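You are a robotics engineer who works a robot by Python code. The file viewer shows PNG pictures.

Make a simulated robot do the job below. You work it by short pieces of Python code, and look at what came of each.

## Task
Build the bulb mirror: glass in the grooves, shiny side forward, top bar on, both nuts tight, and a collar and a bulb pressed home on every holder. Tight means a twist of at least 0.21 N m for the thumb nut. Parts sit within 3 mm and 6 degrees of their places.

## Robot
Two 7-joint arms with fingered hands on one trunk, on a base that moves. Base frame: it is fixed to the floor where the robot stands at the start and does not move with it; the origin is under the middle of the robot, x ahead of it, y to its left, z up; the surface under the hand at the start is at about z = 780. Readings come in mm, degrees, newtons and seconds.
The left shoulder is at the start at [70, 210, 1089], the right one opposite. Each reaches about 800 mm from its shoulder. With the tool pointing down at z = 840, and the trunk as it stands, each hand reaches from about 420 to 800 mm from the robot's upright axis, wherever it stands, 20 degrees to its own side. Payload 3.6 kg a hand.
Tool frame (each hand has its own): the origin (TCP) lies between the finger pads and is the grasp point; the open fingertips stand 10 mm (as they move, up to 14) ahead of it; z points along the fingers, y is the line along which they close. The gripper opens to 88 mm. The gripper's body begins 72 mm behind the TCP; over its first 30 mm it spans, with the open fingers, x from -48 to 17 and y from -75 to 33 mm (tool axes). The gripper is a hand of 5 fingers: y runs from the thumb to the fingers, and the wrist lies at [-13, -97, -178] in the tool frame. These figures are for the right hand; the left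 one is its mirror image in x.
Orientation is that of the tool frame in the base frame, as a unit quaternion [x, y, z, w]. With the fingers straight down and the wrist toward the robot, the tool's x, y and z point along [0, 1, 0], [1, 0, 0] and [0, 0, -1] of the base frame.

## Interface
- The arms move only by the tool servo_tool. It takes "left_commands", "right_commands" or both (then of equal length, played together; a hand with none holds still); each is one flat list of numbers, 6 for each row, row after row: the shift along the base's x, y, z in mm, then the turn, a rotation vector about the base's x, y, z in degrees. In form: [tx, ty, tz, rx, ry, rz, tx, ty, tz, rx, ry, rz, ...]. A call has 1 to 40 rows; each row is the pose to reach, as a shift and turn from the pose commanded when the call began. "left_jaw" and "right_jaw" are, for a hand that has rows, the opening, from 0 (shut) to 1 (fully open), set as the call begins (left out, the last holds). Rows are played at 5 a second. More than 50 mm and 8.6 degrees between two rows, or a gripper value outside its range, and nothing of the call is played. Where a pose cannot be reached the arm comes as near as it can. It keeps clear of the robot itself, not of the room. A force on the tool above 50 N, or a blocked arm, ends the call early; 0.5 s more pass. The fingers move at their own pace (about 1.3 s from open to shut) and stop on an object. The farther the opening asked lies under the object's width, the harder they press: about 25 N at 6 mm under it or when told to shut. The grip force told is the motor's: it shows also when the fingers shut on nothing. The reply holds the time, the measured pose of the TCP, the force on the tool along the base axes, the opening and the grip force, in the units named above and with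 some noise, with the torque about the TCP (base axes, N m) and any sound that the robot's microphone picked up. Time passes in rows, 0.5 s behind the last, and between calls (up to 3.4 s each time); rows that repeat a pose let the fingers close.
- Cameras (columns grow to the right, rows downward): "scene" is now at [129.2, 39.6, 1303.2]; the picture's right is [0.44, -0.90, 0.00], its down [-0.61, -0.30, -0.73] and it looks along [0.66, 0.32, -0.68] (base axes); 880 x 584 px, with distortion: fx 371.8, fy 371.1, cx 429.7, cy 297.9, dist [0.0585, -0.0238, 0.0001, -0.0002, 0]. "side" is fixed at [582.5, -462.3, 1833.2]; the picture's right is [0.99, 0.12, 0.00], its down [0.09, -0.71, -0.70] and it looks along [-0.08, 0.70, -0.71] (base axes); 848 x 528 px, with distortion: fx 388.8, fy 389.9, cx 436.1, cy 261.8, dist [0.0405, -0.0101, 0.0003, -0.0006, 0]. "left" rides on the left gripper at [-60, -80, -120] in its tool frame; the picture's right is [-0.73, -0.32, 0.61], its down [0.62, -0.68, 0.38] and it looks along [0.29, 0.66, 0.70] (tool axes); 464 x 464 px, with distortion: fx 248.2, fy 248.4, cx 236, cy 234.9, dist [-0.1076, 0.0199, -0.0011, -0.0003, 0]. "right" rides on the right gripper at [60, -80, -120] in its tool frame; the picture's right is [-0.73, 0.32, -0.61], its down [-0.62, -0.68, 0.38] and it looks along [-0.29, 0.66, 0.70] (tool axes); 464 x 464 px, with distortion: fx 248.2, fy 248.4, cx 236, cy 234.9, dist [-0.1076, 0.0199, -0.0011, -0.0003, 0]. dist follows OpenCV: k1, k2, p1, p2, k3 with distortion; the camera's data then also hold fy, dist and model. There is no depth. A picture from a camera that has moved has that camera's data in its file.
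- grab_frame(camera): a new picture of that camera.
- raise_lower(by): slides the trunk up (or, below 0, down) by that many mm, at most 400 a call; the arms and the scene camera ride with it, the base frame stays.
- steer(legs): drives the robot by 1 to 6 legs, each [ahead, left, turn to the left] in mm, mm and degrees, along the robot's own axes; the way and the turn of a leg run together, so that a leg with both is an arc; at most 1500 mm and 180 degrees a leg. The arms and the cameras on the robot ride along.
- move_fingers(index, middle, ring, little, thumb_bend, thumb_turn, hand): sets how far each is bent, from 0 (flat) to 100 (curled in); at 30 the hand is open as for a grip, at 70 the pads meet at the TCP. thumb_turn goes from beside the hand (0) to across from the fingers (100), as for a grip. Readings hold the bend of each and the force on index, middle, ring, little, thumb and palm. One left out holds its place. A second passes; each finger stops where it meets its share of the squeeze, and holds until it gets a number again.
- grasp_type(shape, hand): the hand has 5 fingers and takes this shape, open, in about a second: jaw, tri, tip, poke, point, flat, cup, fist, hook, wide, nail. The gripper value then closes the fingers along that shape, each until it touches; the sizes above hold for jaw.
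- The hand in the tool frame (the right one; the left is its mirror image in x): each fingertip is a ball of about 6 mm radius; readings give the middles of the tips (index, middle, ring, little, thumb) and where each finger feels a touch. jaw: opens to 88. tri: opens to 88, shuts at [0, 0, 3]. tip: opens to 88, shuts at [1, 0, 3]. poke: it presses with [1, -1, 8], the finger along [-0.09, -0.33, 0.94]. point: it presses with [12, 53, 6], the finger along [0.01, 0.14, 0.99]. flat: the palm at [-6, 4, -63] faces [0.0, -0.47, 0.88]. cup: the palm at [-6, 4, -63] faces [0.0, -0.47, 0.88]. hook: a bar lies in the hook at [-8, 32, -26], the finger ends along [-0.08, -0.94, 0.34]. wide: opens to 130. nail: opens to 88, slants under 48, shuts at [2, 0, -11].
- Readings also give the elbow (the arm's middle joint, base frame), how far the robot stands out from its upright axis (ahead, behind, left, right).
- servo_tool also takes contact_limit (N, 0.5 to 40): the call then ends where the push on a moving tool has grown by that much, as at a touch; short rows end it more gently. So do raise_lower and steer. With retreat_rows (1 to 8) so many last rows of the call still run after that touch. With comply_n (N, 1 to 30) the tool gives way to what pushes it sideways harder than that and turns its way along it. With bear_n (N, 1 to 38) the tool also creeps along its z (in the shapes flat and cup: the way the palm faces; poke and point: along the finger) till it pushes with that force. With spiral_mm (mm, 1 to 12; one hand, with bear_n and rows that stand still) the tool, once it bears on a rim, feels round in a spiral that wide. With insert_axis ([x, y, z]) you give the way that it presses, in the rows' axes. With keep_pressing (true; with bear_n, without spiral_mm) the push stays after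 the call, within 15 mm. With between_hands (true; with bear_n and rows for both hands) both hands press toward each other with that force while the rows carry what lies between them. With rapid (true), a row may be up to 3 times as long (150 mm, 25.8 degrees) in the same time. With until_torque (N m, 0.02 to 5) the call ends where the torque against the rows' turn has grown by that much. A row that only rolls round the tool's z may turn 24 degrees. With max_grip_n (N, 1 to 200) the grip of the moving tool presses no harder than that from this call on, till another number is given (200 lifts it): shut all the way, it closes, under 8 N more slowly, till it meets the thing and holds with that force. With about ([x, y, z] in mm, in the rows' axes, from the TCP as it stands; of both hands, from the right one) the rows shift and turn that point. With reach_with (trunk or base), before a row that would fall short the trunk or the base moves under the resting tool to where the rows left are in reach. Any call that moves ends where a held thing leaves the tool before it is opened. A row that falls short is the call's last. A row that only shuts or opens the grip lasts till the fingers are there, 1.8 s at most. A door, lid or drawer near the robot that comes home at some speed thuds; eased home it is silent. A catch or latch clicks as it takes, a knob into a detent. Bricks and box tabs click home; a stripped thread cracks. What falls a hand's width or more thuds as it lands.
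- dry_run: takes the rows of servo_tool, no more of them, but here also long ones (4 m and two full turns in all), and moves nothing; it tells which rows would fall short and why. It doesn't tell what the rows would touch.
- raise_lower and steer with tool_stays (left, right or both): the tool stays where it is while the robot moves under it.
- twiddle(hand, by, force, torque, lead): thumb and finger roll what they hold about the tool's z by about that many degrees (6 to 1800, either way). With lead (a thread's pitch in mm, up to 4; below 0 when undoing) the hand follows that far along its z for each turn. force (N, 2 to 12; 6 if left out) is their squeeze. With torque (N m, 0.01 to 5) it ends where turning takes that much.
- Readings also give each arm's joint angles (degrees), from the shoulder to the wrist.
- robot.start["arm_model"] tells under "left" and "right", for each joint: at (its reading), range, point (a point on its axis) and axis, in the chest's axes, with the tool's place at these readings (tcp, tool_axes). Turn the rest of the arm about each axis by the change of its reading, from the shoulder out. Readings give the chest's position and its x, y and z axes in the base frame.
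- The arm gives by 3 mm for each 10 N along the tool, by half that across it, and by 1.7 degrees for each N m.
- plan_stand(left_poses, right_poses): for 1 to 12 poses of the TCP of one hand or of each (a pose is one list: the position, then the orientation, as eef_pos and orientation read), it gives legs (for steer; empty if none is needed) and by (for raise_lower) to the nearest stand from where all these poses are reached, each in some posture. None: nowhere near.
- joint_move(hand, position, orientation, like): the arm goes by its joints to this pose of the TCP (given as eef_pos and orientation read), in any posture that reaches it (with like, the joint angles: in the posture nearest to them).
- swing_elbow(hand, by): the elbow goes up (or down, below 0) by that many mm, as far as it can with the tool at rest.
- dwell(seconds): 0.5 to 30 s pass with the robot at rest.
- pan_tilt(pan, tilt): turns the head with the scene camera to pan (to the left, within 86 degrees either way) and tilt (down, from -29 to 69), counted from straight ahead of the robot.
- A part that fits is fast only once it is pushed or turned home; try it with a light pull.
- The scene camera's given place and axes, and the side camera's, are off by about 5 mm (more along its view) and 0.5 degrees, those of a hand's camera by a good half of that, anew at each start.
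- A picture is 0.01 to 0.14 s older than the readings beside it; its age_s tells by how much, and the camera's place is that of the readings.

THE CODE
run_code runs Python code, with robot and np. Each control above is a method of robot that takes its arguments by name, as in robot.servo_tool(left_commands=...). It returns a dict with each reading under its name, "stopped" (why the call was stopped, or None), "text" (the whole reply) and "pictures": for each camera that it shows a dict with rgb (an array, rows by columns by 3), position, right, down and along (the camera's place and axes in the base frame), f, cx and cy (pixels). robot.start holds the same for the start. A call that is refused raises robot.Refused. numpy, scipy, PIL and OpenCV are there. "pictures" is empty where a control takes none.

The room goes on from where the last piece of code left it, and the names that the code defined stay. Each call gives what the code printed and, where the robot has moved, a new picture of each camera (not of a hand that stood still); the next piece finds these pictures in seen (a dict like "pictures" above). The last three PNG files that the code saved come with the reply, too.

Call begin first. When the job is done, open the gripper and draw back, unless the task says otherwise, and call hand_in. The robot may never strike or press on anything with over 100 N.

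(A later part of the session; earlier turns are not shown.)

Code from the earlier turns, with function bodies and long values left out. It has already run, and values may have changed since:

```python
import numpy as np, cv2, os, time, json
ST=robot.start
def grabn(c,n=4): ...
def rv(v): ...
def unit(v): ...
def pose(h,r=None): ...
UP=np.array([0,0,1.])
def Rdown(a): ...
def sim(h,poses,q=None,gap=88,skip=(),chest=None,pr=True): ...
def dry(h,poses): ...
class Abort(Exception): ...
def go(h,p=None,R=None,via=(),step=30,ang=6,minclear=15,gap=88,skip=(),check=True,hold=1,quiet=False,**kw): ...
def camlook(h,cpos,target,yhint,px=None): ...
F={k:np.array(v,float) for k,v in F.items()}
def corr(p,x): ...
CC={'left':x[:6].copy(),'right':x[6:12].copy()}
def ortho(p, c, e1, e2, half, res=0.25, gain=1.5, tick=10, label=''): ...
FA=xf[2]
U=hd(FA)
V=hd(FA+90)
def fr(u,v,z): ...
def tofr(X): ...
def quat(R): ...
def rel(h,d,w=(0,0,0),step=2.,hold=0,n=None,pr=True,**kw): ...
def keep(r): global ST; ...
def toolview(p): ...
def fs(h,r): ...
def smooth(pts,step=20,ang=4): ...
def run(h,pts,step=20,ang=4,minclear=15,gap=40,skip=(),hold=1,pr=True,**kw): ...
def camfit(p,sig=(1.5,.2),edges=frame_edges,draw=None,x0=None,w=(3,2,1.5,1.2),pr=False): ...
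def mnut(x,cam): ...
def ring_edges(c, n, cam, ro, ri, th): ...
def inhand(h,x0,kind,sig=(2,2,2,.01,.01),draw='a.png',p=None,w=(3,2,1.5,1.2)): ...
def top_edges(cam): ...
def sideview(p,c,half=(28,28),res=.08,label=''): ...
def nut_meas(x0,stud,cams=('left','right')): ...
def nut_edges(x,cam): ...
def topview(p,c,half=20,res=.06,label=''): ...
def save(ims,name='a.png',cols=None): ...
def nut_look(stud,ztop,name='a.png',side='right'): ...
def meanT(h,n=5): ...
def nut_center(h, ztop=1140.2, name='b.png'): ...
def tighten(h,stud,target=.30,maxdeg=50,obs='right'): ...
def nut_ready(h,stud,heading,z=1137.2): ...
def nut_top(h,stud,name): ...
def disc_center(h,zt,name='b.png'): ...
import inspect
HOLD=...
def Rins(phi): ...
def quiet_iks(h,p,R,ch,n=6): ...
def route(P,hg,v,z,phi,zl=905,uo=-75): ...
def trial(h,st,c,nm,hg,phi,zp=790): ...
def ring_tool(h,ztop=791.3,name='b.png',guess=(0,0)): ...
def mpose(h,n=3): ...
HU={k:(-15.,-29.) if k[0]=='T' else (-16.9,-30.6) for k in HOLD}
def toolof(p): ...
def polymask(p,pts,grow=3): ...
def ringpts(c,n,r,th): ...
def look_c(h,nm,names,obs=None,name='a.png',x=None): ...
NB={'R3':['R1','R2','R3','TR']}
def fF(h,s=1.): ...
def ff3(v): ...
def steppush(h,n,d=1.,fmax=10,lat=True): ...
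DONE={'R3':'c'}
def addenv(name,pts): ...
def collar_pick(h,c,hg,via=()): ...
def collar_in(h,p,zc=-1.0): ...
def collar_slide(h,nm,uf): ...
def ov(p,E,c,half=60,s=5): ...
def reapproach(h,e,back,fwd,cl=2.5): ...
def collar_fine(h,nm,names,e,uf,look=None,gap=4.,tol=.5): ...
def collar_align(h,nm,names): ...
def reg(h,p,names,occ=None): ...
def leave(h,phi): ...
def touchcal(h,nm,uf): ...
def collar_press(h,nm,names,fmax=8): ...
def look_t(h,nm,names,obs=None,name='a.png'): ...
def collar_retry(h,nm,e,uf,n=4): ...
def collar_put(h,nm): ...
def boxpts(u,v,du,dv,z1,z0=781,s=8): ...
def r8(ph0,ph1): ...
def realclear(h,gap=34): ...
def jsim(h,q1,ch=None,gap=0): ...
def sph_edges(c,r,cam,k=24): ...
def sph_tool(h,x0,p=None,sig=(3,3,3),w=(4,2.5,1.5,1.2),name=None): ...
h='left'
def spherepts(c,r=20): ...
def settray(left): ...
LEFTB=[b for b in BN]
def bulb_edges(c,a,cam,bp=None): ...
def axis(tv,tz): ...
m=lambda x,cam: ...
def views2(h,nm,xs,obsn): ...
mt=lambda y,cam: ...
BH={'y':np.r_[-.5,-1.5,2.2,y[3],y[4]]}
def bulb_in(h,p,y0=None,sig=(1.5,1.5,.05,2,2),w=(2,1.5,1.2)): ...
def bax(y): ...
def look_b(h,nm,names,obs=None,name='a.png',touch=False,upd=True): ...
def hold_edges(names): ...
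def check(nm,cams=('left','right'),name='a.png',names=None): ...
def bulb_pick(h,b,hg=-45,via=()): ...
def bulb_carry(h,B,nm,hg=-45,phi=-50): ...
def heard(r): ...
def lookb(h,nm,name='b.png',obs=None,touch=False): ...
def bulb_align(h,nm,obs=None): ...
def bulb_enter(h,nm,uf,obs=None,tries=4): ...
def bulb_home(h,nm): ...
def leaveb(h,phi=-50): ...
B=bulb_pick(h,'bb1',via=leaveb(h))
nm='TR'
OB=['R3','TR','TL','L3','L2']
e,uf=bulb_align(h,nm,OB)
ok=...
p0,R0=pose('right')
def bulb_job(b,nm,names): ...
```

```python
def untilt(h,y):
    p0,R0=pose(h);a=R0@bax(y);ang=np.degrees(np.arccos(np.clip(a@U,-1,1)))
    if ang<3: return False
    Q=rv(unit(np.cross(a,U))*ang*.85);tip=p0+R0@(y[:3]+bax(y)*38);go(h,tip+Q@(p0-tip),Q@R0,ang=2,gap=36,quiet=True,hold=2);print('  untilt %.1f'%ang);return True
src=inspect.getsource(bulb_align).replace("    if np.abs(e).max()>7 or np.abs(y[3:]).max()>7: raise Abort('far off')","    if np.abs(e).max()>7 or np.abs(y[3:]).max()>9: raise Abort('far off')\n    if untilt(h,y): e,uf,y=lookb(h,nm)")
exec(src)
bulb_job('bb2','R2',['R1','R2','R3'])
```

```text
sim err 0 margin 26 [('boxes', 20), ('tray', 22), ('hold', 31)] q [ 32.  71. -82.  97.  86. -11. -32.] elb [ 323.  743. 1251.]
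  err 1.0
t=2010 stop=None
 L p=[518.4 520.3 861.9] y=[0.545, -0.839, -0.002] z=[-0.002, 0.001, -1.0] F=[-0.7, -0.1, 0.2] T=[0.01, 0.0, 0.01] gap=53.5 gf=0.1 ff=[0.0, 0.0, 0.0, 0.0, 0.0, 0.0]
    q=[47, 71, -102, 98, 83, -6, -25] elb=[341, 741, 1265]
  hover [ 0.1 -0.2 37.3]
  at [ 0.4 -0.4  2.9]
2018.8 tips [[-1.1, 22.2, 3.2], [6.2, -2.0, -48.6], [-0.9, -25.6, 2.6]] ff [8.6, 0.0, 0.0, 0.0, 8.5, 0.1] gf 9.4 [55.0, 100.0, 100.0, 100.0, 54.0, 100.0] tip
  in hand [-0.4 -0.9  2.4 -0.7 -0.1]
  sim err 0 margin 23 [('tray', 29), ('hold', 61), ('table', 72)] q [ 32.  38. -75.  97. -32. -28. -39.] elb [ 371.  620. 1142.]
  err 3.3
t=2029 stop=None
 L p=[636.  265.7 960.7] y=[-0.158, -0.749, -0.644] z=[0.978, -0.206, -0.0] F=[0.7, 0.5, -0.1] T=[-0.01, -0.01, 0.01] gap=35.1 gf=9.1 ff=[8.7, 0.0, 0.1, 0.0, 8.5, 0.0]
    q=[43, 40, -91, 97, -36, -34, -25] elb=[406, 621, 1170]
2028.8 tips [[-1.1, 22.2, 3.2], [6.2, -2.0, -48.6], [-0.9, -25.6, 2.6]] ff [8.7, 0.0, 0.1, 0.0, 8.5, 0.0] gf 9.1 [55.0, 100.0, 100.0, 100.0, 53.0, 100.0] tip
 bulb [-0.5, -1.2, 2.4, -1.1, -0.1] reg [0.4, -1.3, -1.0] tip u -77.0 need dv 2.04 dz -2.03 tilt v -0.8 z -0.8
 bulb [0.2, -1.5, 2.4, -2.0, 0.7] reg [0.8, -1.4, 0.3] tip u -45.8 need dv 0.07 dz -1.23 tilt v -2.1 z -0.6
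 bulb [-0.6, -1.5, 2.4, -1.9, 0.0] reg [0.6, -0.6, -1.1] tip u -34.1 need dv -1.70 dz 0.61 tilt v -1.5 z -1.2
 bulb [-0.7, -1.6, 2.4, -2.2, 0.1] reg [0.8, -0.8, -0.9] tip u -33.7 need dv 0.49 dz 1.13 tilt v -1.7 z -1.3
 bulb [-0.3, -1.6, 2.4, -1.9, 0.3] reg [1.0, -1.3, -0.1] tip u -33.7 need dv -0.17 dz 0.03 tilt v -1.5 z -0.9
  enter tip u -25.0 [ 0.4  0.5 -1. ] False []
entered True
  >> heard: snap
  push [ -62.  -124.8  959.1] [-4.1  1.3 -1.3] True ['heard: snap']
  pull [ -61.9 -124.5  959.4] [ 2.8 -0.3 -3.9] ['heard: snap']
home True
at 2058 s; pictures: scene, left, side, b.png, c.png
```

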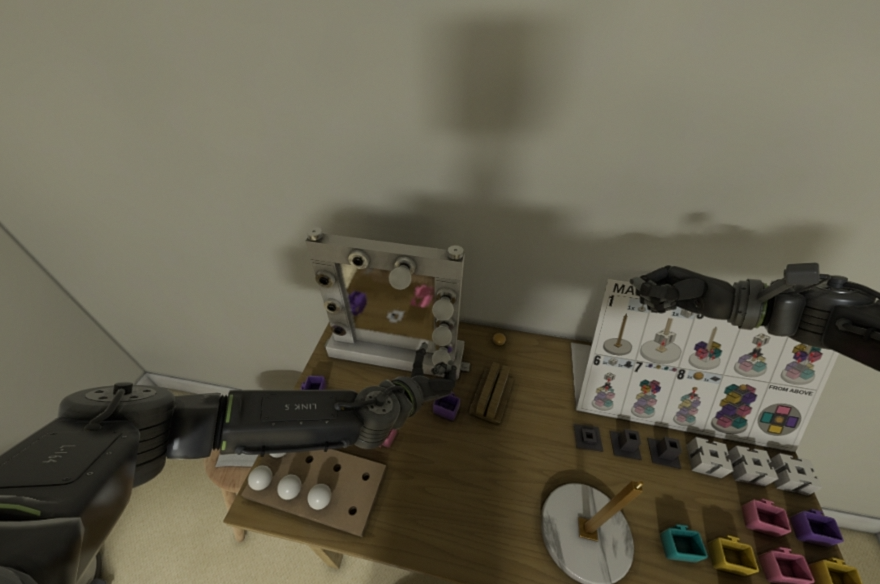

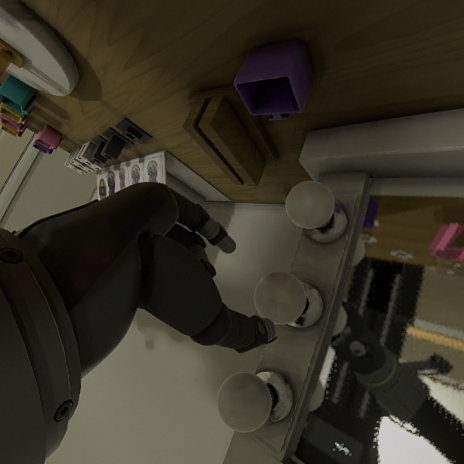

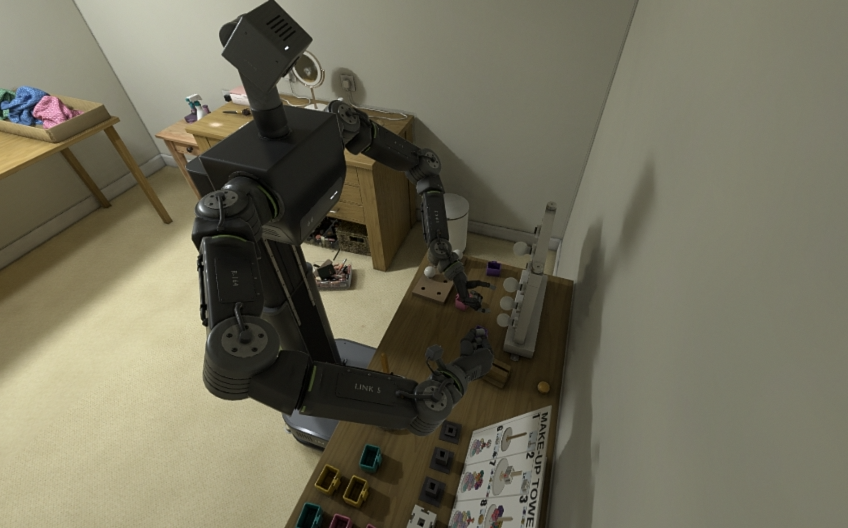

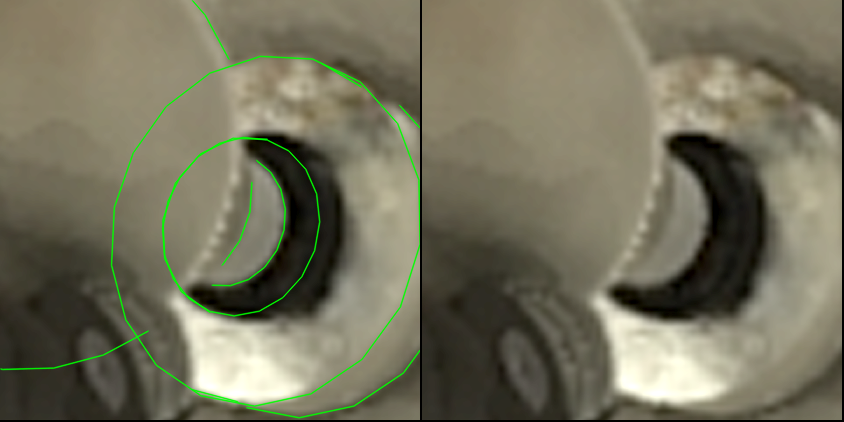

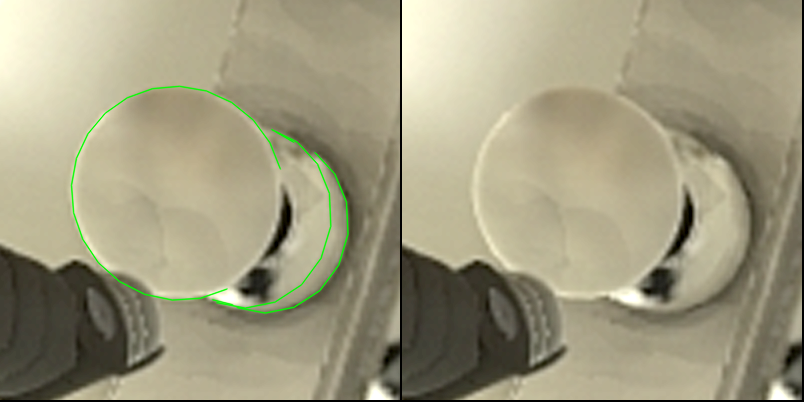

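```python
bulb_job('bf1','TL',['TL','L3','L2','L1','R1','R2'])
```

```text
sim err 0 margin 16 [('tray', 22), ('hold', 35), ('table', 74)] q [ 11.  72. -67. 112.  26. -16.  22.] elb [ 290.  753. 1237.]
  err 2.2
t=2065 stop=None
 L p=[444.3 480.1 864.7] y=[0.543, -0.84, 0.002] z=[0.002, -0.001, -1.0] F=[-0.2, -0.6, 0.1] T=[0.01, 0.02, -0.01] gap=54.6 gf=0.1 ff=[0.1, 0.0, 0.0, 0.0, 0.0, 0.1]
    q=[19, 72, -77, 112, 18, -15, 32] elb=[301, 755, 1250]
  hover [-1.   1.  39.6]
  at [ 0.3 -1.2  2.7]
2074.1 tips [[0.6, 22.3, 2.6], [7.3, -2.5, -48.6], [-1.4, -25.0, 1.3]] ff [8.6, 0.1, 0.0, 0.0, 8.6, 0.0] gf 8.9 [55.0, 100.0, 100.0, 100.0, 54.0, 100.0] tip
  in hand [ 0.1 -0.7  2.2 -0.7 -0.1]
  sim err 0 margin 18 [('tray', 32), ('table', 71), ('hold', 73)] q [ 48.  74. -78. 116. -10. -14. -41.] elb [ 342.  747. 1287.]
  err 2.5
t=2084 stop=None
 L p=[ 672.6  436.8 1106.2] y=[-0.157, -0.754, -0.638] z=[0.979, -0.205, 0.001] F=[0.2, 0.7, -0.7] T=[0.0, 0.02, 0.01] gap=33.9 gf=9.2 ff=[8.4, 0.0, 0.0, 0.0, 8.3, 0.0]
    q=[55, 75, -86, 117, -16, -15, -34] elb=[344, 752, 1295]
2083.9 tips [[0.6, 22.3, 2.6], [7.3, -2.5, -48.6], [-0.6, -24.9, 1.7]] ff [8.4, 0.0, 0.0, 0.0, 8.3, 0.0] gf 9.2 [55.0, 100.0, 100.0, 100.0, 55.0, 100.0] tip
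 bulb [0.1, -1.0, 2.2, -1.3, 0.4] reg [1.3, -1.1, 0.1] tip u -77.8 need dv 0.11 dz -3.73 tilt v -1.3 z -0.3
 bulb [0.0, -0.8, 2.2, -1.0, 0.7] reg [-0.3, -1.4, 0.4] tip u -44.9 need dv 0.28 dz 0.74 tilt v -1.2 z 0.0
 bulb [0.2, -0.7, 2.2, -0.8, 0.2] reg [1.1, -1.5, 0.1] tip u -31.8 need dv -0.32 dz -0.11 tilt v -0.7 z -0.3
  enter tip u -23.2 [-0.5 -0.1  0. ] False []
entered True
  >> heard: snap
  push [ -56.5   45.2 1101.6] [-4.4  1.   1.2] True ['heard: snap']
  pull [ -58.8   46.8 1100.8] [ 3.5 -0.6  1.8] ['heard: snap']
home True
at 2108 s; pictures: scene, left, side, b.png, c.png
```

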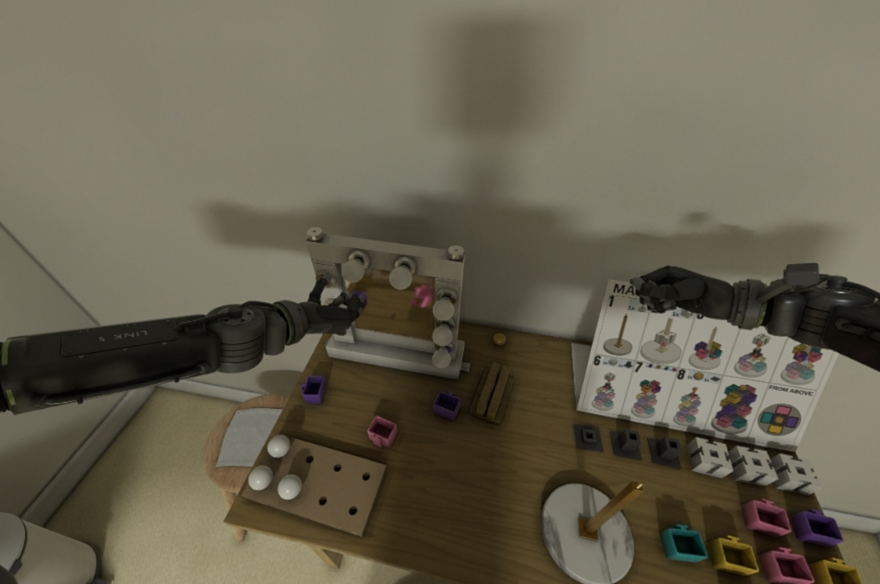

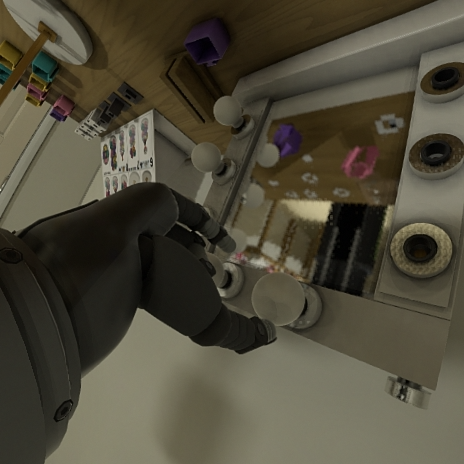

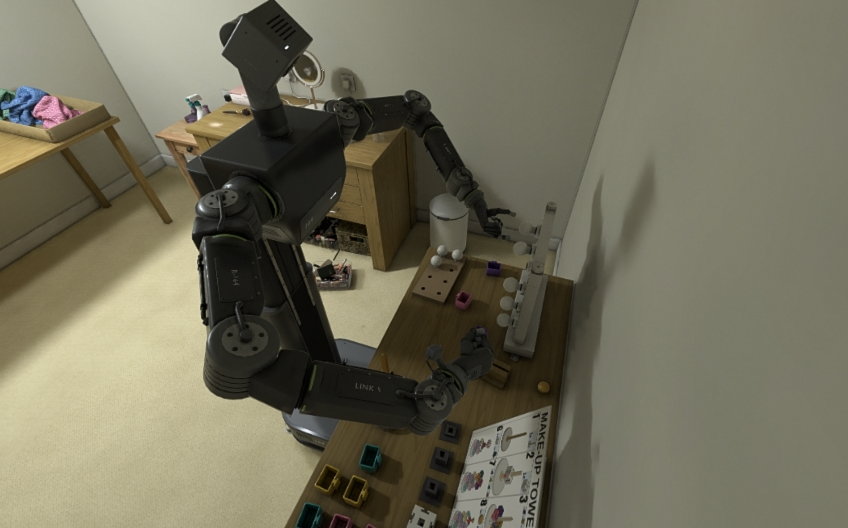

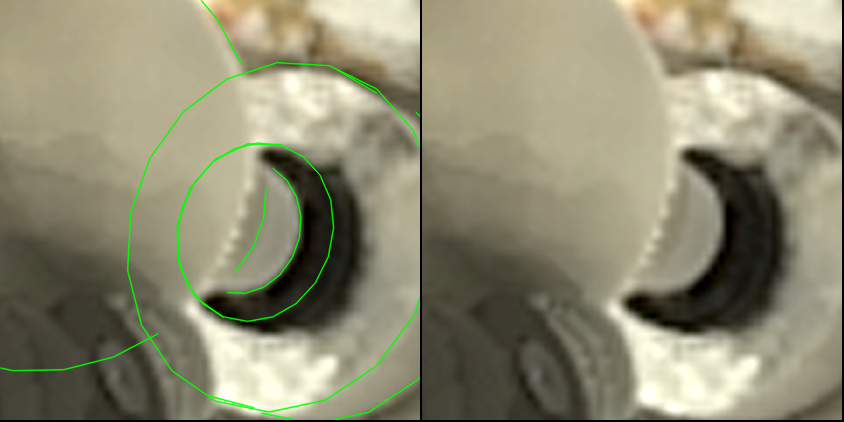

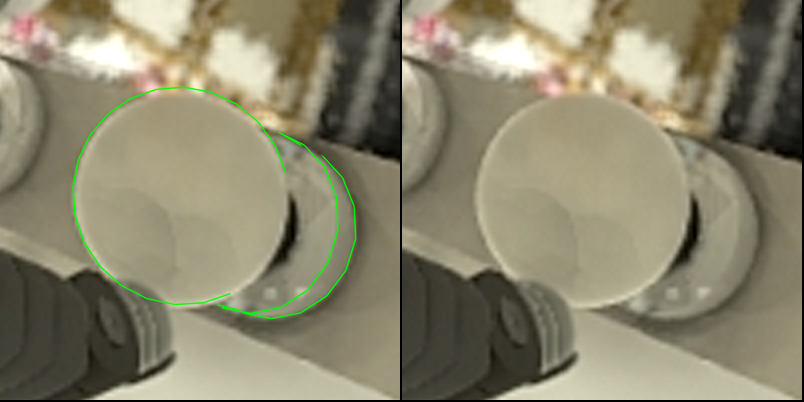

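```python
bulb_job('bf2','L1',['L1','L2','L3'])
```

```text
sim err 0 margin 22 [('tray', 22), ('hold', 33), ('table', 74)] q [ 21.  77. -79. 105.  57.  -5.  -6.] elb [ 298.  762. 1270.]
  err 1.4
t=2117 stop=None
 L p=[459.  536.2 862.7] y=[0.545, -0.839, 0.002] z=[0.001, -0.002, -1.0] F=[0.1, 0.1, 0.2] T=[0.02, -0.03, -0.01] gap=54.3 gf=0.1 ff=[0.0, 0.1, 0.1, 0.0, 0.0, 0.1]
    q=[25, 78, -83, 106, 50, -4, 1] elb=[298, 765, 1272]
  hover [ 0.6  0.8 38.7]
  at [-0.9 -1.1  3.8]
  at [-0.2 -0.9  2.9]
2126.3 tips [[-0.2, 21.4, 2.8], [7.2, -1.9, -49.4], [-0.3, -25.4, 3.2]] ff [8.4, 0.1, 0.1, 0.0, 8.5, 0.0] gf 9.4 [55.0, 100.0, 100.0, 100.0, 55.0, 100.0] tip
  in hand [-0.2 -0.8  2.4 -1.9  1.3]
  sim err 0 margin 25 [('boxes', 28), ('tray', 33), ('table', 64)] q [  35.   53.  -88.   65. -127.  -30.   70.] elb [ 363.  682. 1186.]
  err 2.1
t=2136 stop=None
 L p=[689.  515.3 882.5] y=[-0.155, -0.754, -0.638] z=[0.979, -0.202, 0.0] F=[-0.7, 0.9, -0.2] T=[-0.02, 0.0, 0.01] gap=34.3 gf=9.0 ff=[8.4, 0.1, 0.0, 0.1, 8.2, 0.0]
    q=[32, 53, -83, 66, -131, -28, 71] elb=[352, 687, 1182]
2135.5 tips [[-0.2, 21.4, 2.8], [7.2, -1.9, -49.4], [-0.3, -25.4, 3.2]] ff [8.4, 0.1, 0.0, 0.1, 8.2, 0.0] gf 9.0 [55.0, 100.0, 100.0, 100.0, 55.0, 100.0] tip
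 bulb [-0.5, -0.5, 2.4, -1.6, 1.3] reg [1.0, -0.3, 0.3] tip u -76.8 need dv 0.15 dz -2.56 tilt v -1.8 z 0.1
 bulb [-0.7, -1.0, 2.4, -2.2, 1.3] reg [1.0, -0.5, -0.6] tip u -46.3 need dv -0.88 dz 0.63 tilt v -2.2 z -0.3
 bulb [-0.6, -1.0, 2.4, -2.1, 1.3] reg [1.3, -0.2, 0.3] tip u -33.9 need dv -0.32 dz -0.78 tilt v -2.2 z -0.2
 bulb [-0.7, -0.7, 2.4, -1.8, 1.3] reg [1.4, -1.0, 0.7] tip u -34.2 need dv 0.33 dz -0.32 tilt v -2.0 z 0.0
  enter tip u -24.7 [-0.4  0.4 -0.2] False []
entered True
  >> heard: snap
  push [-59.6 125.3 878.9] [-3.5 -1.9  0.5] True ['heard: snap']
  pull [-61.2 126.1 879.6] [ 3.  -2.  -0.2] ['heard: snap']
home True
at 2162 s; pictures: scene, left, side, b.png, c.png
```

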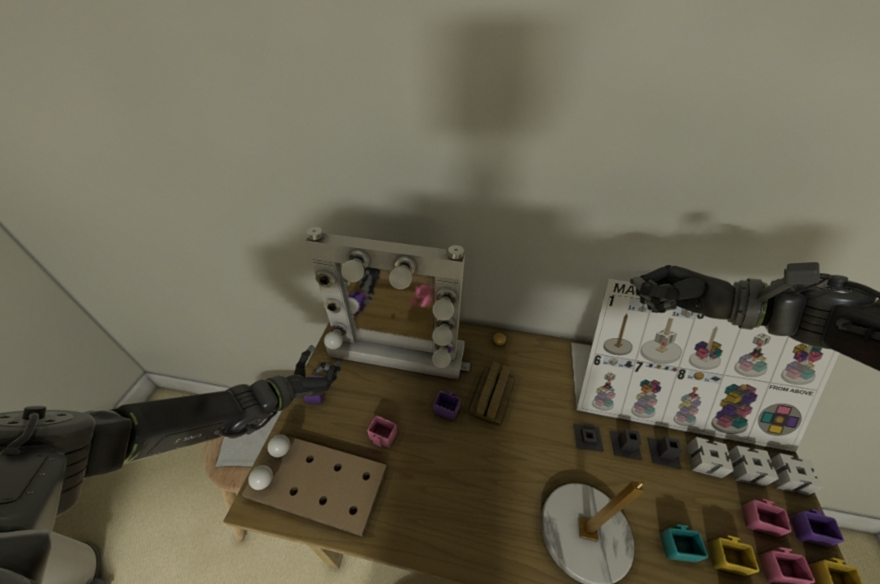

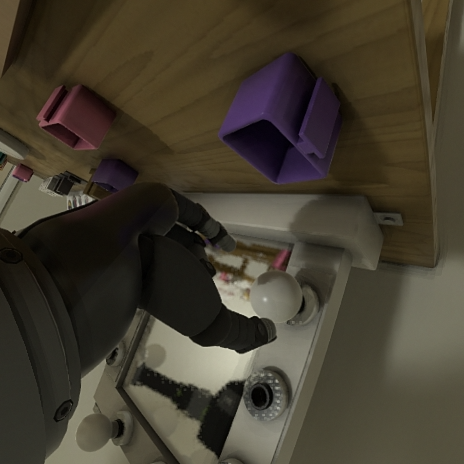

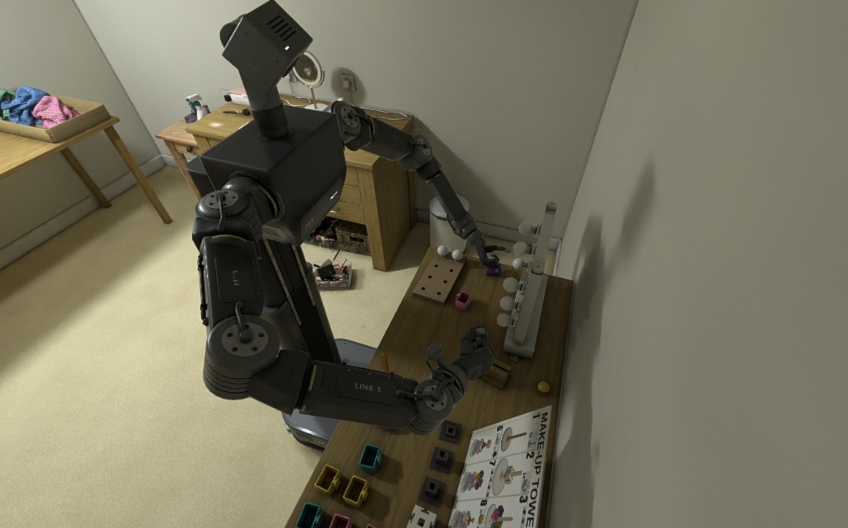

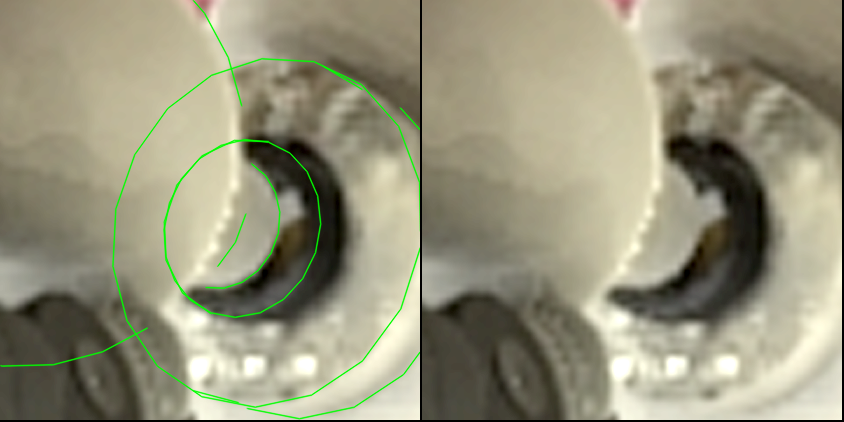

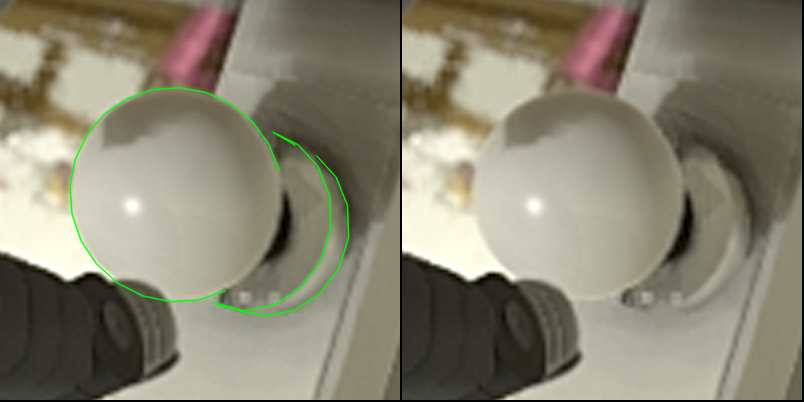

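```python
bulb_job('bb3','L3',['L1','L2','L3','R1'])
```

```text
sim err 823 margin 0 [('tray', 22), ('boxes', 26), ('hold', 33)] q [ 38.  74. -90.  89. 137. -14. -83.] elb [ 326.  749. 1267.]
  err 2.0
t=2170 stop=None
 L p=[533.1 576.5 863. ] y=[0.547, -0.837, 0.0] z=[0.0, 0.0, -1.0] F=[-1.0, -0.2, 0.2] T=[0.03, 0.01, -0.02] gap=55.2 gf=0.0 ff=[0.0, 0.0, 0.1, 0.1, 0.0, 0.1]
    q=[46, 74, -99, 91, 144, -12, -87] elb=[333, 752, 1273]
  hover [ 1.5  0.4 38.1]
  at [-1.1 -2.1  2.9]
  at [ 0.8 -0.8  2.6]
2179.2 tips [[-0.4, 23.0, 2.2], [7.0, -1.5, -49.2], [1.2, -24.9, 2.0]] ff [8.8, 0.0, 0.0, 0.1, 8.8, 0.1] gf 8.5 [54.0, 100.0, 100.0, 100.0, 55.0, 100.0] tip
  in hand [ 1.4 -0.1  2.1 -1.3  1.3]
  sim err 0 margin 29 [('tray', 30), ('table', 73), ('hold', 81)] q [  5.  66. -31. 100. -58.   8.  -8.] elb [ 289.  745. 1221.]
  err 1.7
t=2189 stop=None
 L p=[ 690.   513.5 1040.6] y=[-0.159, -0.75, -0.641] z=[0.979, -0.206, -0.003] F=[0.7, -1.0, 0.0] T=[0.0, -0.01, -0.02] gap=34.1 gf=8.8 ff=[8.9, 0.0, 0.0, 0.1, 8.8, 0.1]
    q=[33, 75, -68, 101, -121, -8, 65] elb=[323, 755, 1272]
2188.6 tips [[-0.4, 23.0, 2.2], [7.4, -1.9, -50.1], [-0.3, -23.6, 1.9]] ff [8.9, 0.0, 0.0, 0.1, 8.8, 0.1] gf 8.8 [54.0, 100.0, 100.0, 100.0, 54.0, 100.0] tip
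 bulb [1.5, 0.2, 2.1, -1.4, 0.9] reg [0.7, 0.1, 0.4] tip u -77.4 need dv 2.03 dz -1.97 tilt v -1.6 z -0.2
 bulb [1.4, -0.0, 2.1, -1.4, 0.8] reg [0.3, -0.6, 0.2] tip u -46.1 need dv 0.35 dz -1.37 tilt v -1.6 z -0.4
 bulb [1.4, -0.2, 2.1, -1.6, 0.5] reg [0.6, 0.0, 0.1] tip u -34.5 need dv -0.19 dz 0.56 tilt v -1.6 z -0.6
 bulb [1.4, -0.2, 2.1, -1.6, 0.6] reg [0.2, 0.8, 1.2] tip u -33.5 need dv 0.69 dz -0.12 tilt v -1.6 z -0.6
 bulb [0.8, -0.2, 2.1, -1.6, 0.3] reg [1.5, -1.1, -0.6] tip u -34.7 need dv -1.10 dz 1.42 tilt v -1.4 z -0.8
 bulb [1.2, -0.1, 2.1, -1.5, 0.4] reg [0.8, -0.8, 1.1] tip u -34.0 need dv -0.55 dz -0.48 tilt v -1.4 z -0.6
  enter tip u -23.3 [-0.6  0.7 -0.3] False []
entered True
  >> heard: snap
  push [ -58.8  128.  1038.8] [-4.5 -0.8  0.9] True ['heard: snap']
  pull [ -60.   126.9 1039.7] [ 2.6 -0.9  0.9] ['heard: snap']
home True
at 2220 s; pictures: scene, left, side, b.png, c.png
```

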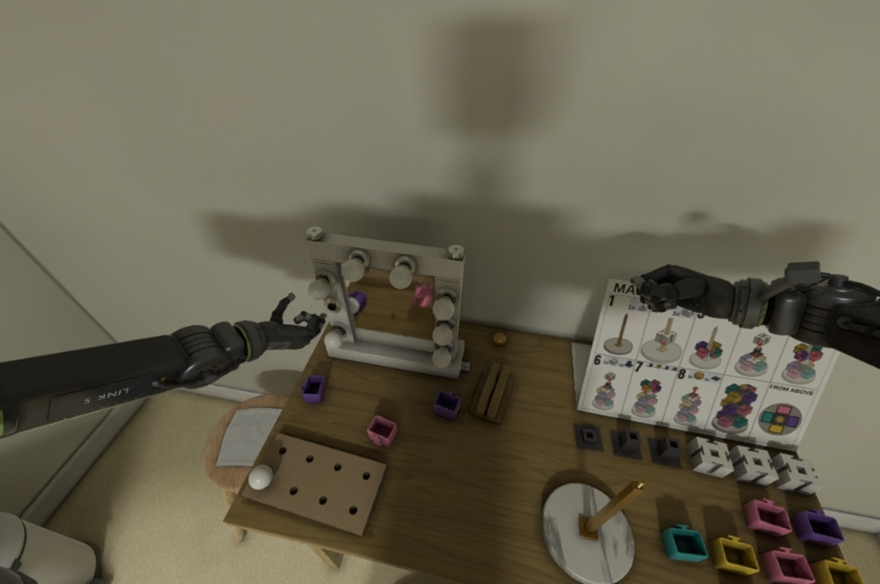

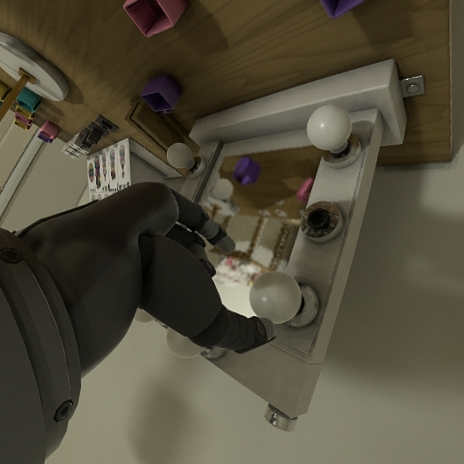

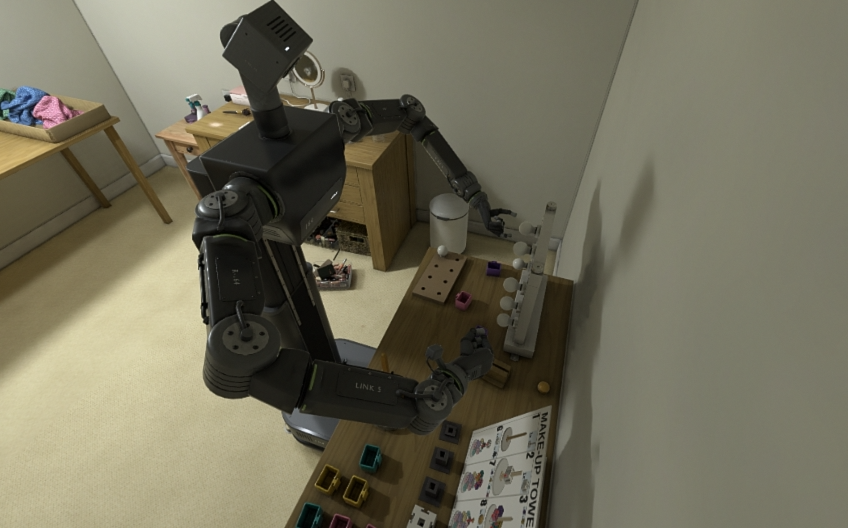

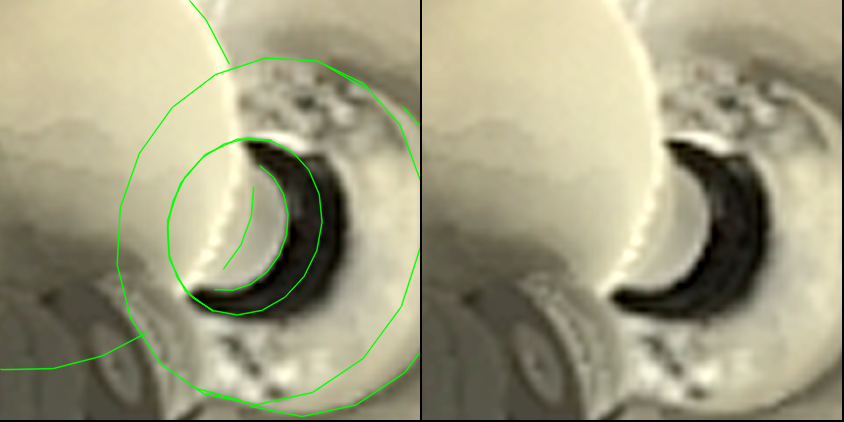

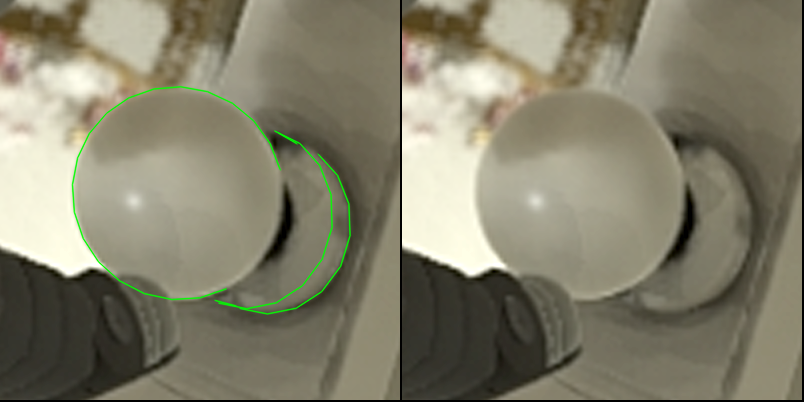

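```python
nm='L2';NB[nm]=['L1','L2','L3'];B=bulb_pick(h,'bf3',hg=-25,via=leaveb(h));bulb_carry(h,B,nm,hg=-25)
e,uf=bulb_align(h,nm)
ok=bulb_enter(h,nm,uf);print('entered',ok)
if ok: ok=bulb_home(h,nm);print('home',ok)
if ok: check(nm,('left',),name='c.png')
```

```text
sim err 0 margin 25 [('tray', 22), ('hold', 34), ('table', 74)] q [  3.  81. -62. 104. -19.  -7.  83.] elb [ 278.  772. 1279.]
  err 2.1
t=2227 stop=None
 L p=[477.  592.7 864.1] y=[0.799, -0.601, -0.004] z=[-0.002, 0.004, -1.0] F=[0.3, 0.5, 0.4] T=[0.01, -0.04, 0.03] gap=52.2 gf=0.0 ff=[0.0, 0.0, 0.1, 0.1, 0.1, 0.0]
    q=[1, 80, -60, 104, -14, -8, 78] elb=[272, 770, 1277]
  hover [ 0.5  1.1 38.4]
  at [ 1.  -0.5  1.7]
  at [ 0.3 -1.5  2.3]
2236.5 tips [[0.3, 21.7, 2.7], [7.1, -1.4, -49.2], [0.3, -24.8, 3.1]] ff [8.5, 0.1, 0.1, 0.0, 8.4, 0.0] gf 9.1 [55.0, 100.0, 100.0, 100.0, 55.0, 100.0] tip
  in hand [-0.2 -1.1  1.8 -0.9  0.9]
  sim err 0 margin 24 [('tray', 54), ('hold', 61), ('table', 74)] q [  35.   65.  -79.   86. -123.  -18.   64.] elb [ 344.  727. 1231.]
  err 1.9
t=2246 stop=None
 L p=[688.  512.8 959.6] y=[-0.164, -0.747, -0.645] z=[0.978, -0.209, -0.006] F=[0.0, 0.3, 0.0] T=[0.0, 0.01, 0.04] gap=33.7 gf=9.2 ff=[8.6, 0.0, 0.1, 0.1, 8.4, 0.0]
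    q=[33, 65, -77, 86, -126, -17, 66] elb=[341, 728, 1230]
2246.1 tips [[0.3, 21.7, 2.7], [7.1, -1.4, -49.2], [-0.1, -25.6, 2.1]] ff [8.6, 0.0, 0.1, 0.1, 8.4, 0.0] gf 9.2 [55.0, 100.0, 100.0, 100.0, 55.0, 100.0] tip
 bulb [0.0, -1.0, 1.8, -1.3, 0.4] reg [1.5, -0.4, -0.2] tip u -77.9 need dv 0.82 dz -0.53 tilt v -1.4 z -0.8
 bulb [-0.0, -1.0, 1.8, -1.1, 0.3] reg [1.7, -1.1, -0.2] tip u -47.1 need dv -0.39 dz -0.27 tilt v -1.2 z -0.7
 bulb [-0.8, -0.9, 1.8, -1.0, 0.4] reg [1.2, -1.6, -0.4] tip u -32.9 need dv -1.44 dz 1.68 tilt v -1.2 z -0.6
 bulb [-0.2, -0.9, 1.8, -0.8, 0.2] reg [1.8, -0.5, -0.1] tip u -34.4 need dv -0.23 dz -1.10 tilt v -0.8 z -0.6
 bulb [-0.2, -0.8, 1.8, -0.6, 0.1] reg [2.0, -0.9, -0.5] tip u -34.8 need dv 1.14 dz 0.16 tilt v -0.7 z -0.5
 bulb [-0.4, -0.9, 1.8, -0.8, 0.3] reg [1.2, -1.5, 1.8] tip u -33.1 need dv -0.32 dz -0.29 tilt v -1.0 z -0.5
  enter tip u -24.8 [ 0.1 -0.1  0.2] False []
entered True
  >> heard: snap
  push [-60.2 125.9 959.2] [-6.7  0.5 -0.8] False ['heard: snap']
  pull [-60.7 126.6 960.5] [ 1.7 -1.8 -2.3] ['heard: snap']
home True
at 2279 s; pictures: scene, left, side, b.png, c.png
```

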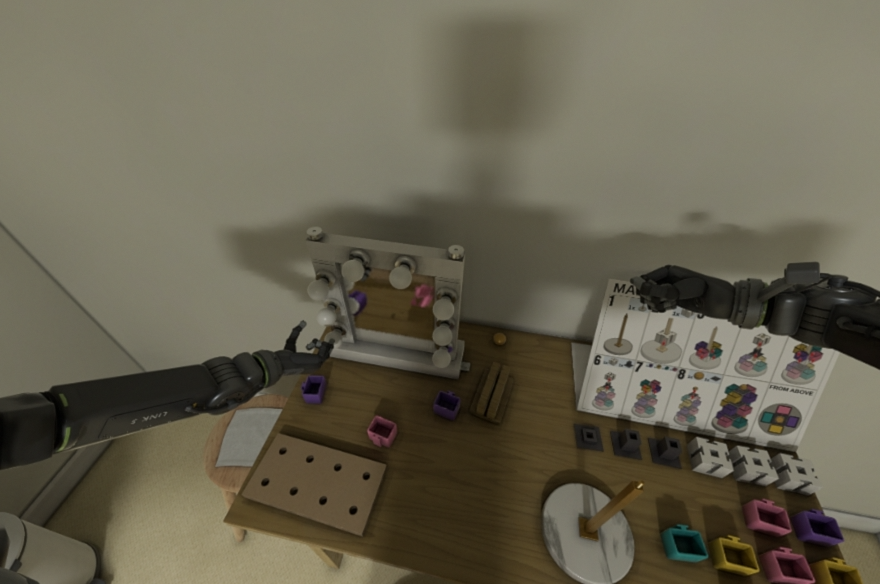

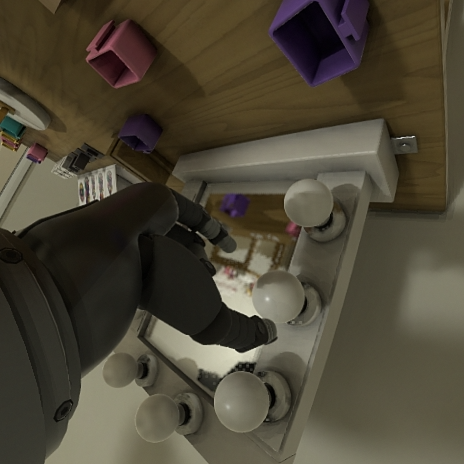

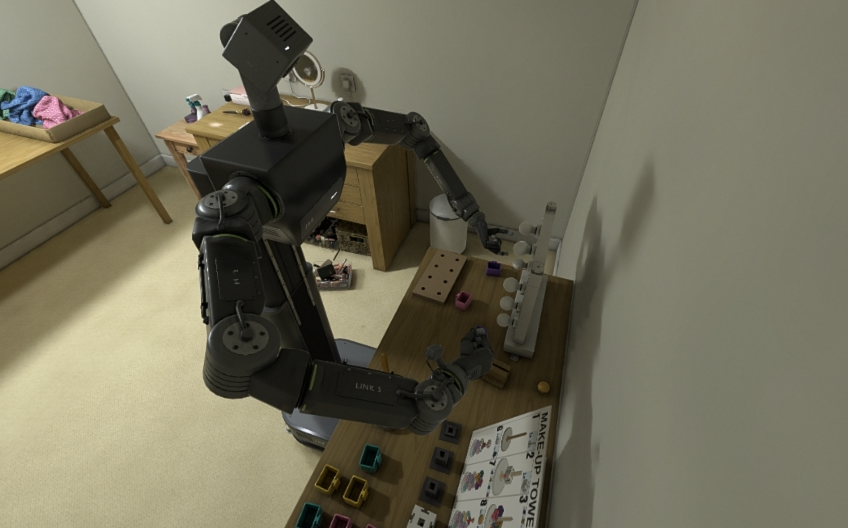

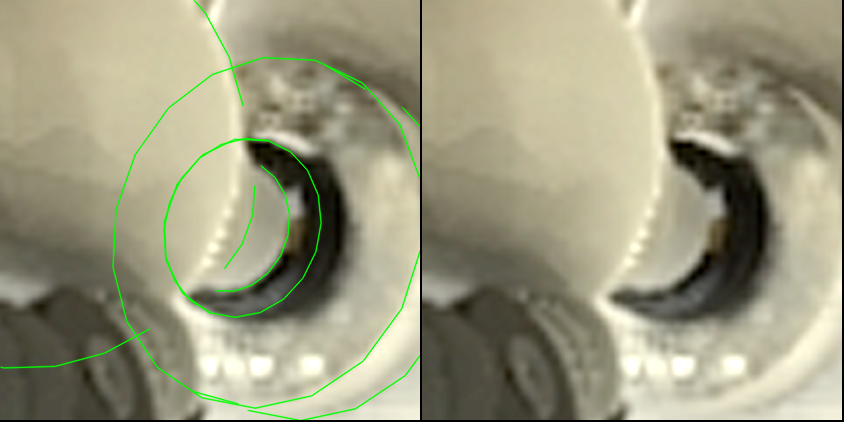

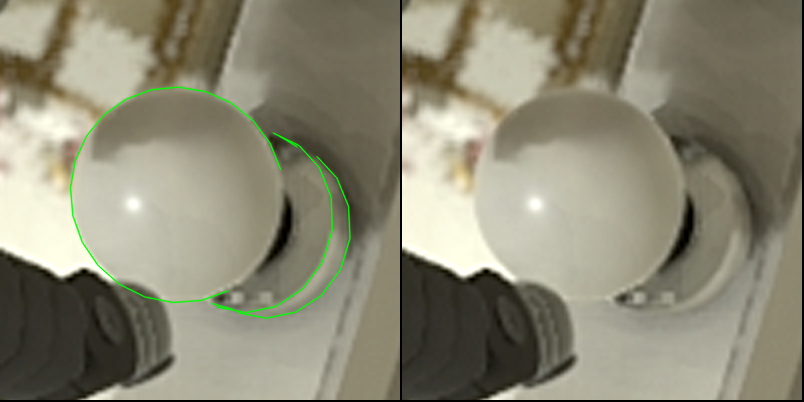

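```python
run('left',[(fr(-160,125,965),Rins(-50)),(fr(-170,200,1000),Rins(-60))],gap=56);keep(robot.grasp_type(shape='fist',hand='left'))
for yh,nm_ in ((-UP,'down'),(U,'fwd'),(unit(U-UP),'diag')):
    cp,R=camlook('left',fr(-110,320,1030),fr(-30,125,985),yh);ps_=smooth([pose('left'),(cp,R)],25,5);print(nm_,tofr(cp).round());sim('left',ps_,gap=0);print(dry('left',ps_)['text'][:120].split('\n')[0])
cpr,Rr=camlook('right',fr(-95,-325,1095),fr(-35,-125,1000),U);ps_=smooth([pose('right'),(cpr,Rr)],25,5);print(tofr(cpr).round());sim('right',ps_,gap=0);print(dry('right',ps_)['text'][:120].split('\n')[0])
```

```text
sim err 0 margin 30 [('hold', 34), ('postL', 84), ('glass', 98)] q [  41.   78.  -91.   86. -134.  -36.   88.] elb [ 316.  760. 1284.]
  err 1.5
t=2282 stop=None
 L p=[ 656.2  596.6 1000.1] y=[-0.178, -0.85, -0.496] z=[0.979, -0.206, 0.002] F=[-1.1, 0.4, -1.6] T=[0.01, 0.02, 0.02] gap=56.3 gf=0.0 ff=[0.0, 0.0, 0.1, 0.0, 0.1, 0.0]
    q=[35, 78, -84, 86, -136, -36, 89] elb=[312, 762, 1282]
down [-111.  167. 1002.]
  sim err 65 margin 0 [('hold', 45), ('postL', 82), ('glass', 111)] q [  53.   38. -118.    9. -152.  -81.   52.] elb [ 424.  611. 1187.]
left hand would fall short: row 16, 17, 18, 19, 20 (row 16: joint 5, 6 at its end (1 is at the shoulder); short by 3.0 m
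fwd [-59. 202. 942.]
  sim err 129 margin 0 [('hold', 47), ('postL', 53), ('boxes', 83)] q [  57.   41. -127.   22. -140.  -74.  -49.] elb [ 429.  624. 1206.]
left hand would fall short: row 16, 17, 18, 19, 20, 21, 22, 23, 24, 25, 26, 27, 28, 29, 30, 31, 32, 33, 34, 35, 36, 37 (
diag [-99. 181. 960.]
  sim err 75 margin 0 [('hold', 37), ('postL', 72), ('boxes', 82)] q [  55.   42. -125.   22. -143.  -75.   -1.] elb [ 421.  630. 1199.]
left hand would fall short: row 16, 17, 18, 19, 20, 21, 22, 23, 24, 25, 26, 27, 28 (row 16: joint 5, 6 at its end (1 is 
[ -59. -225.  981.]
  sim err 0 margin 15 [('hold', 70), ('postR', 71), ('pole', 91)] q [  66.   18. -109.   41.    9.   39.  145.] elb [ 364.  -48. 1220.]
every row is in reach
at 2284 s; pictures: scene, left, side
```

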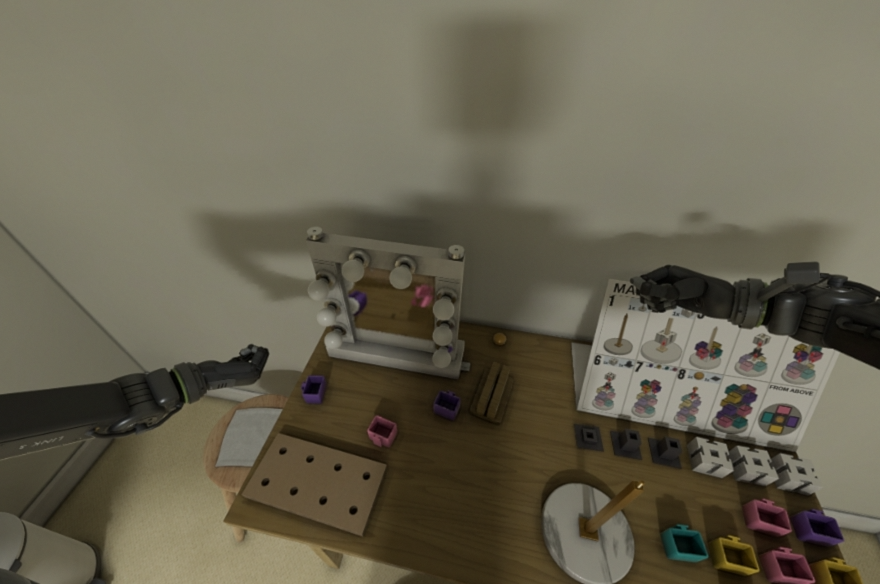

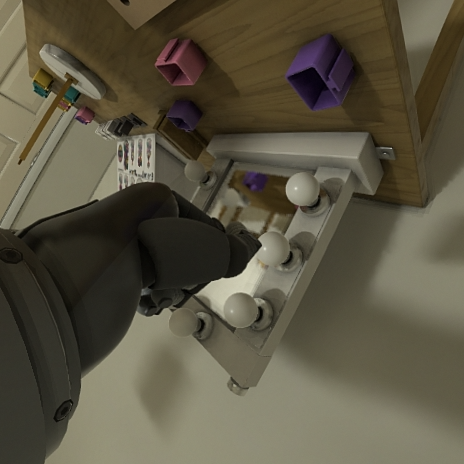

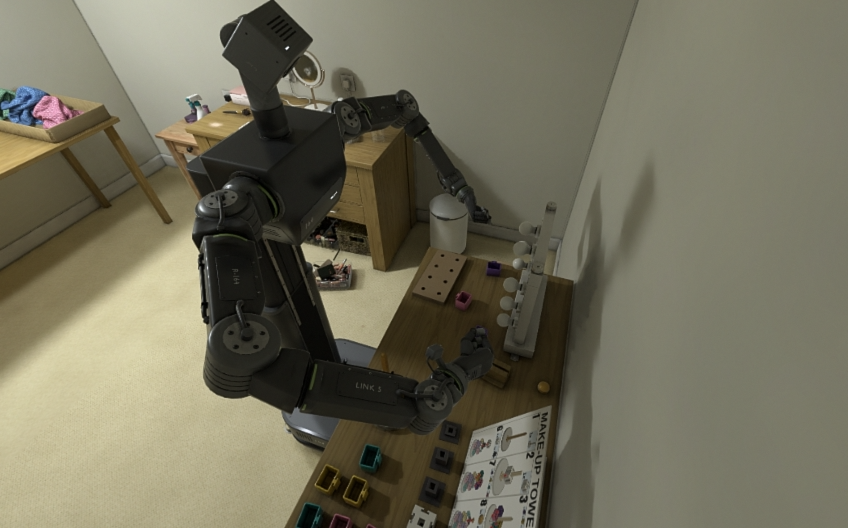

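```python
run('right',[(cpr,Rr)],gap=0,minclear=25,pr=False);realclear('right',0)
run('left',[(fr(-110,225,1120),Rins(-55)),(fr(-15,225,1140),Rins(-55))],gap=0,minclear=25,pr=False);realclear('left',0)
ALL=list(HOLD)
Q={}
for c in ('left','right'):
    q,xx=camfit(corr(grabn(c,4),CC[c]),(4,.3),edges=hold_edges(ALL),pr=True);Q[c]=q
def tile(q,k):
    return ortho(q,fr(-40,*HOLD[k]),U if tofr(q['position'])[1]<0 else -U,-UP,(40,27),.17,0,10,k)
save([ov(Q[c],hold_edges(ALL)(Q[c]['position']),fr(-40,125 if c=='left' else -110,990),150,3) for c in Q],'a.png')
```

```text
right elbow [-322. -497. 1219.] [('hold', 70), ('postR', 72), ('pole', 89)]
left elbow [-453.  272. 1343.] [('nuts', 41), ('bar', 45), ('studL', 56)]
  cam left edgefit n [249] med 0.2 x [1.66, -1.5, 0.37, -0.08, -0.03, -0.08]
  cam right edgefit n [244] med 0.32 x [0.65, 3.12, -0.99, -0.05, -0.35, -0.01]
at 2292 s; pictures: scene, right, left, side, a.png
```

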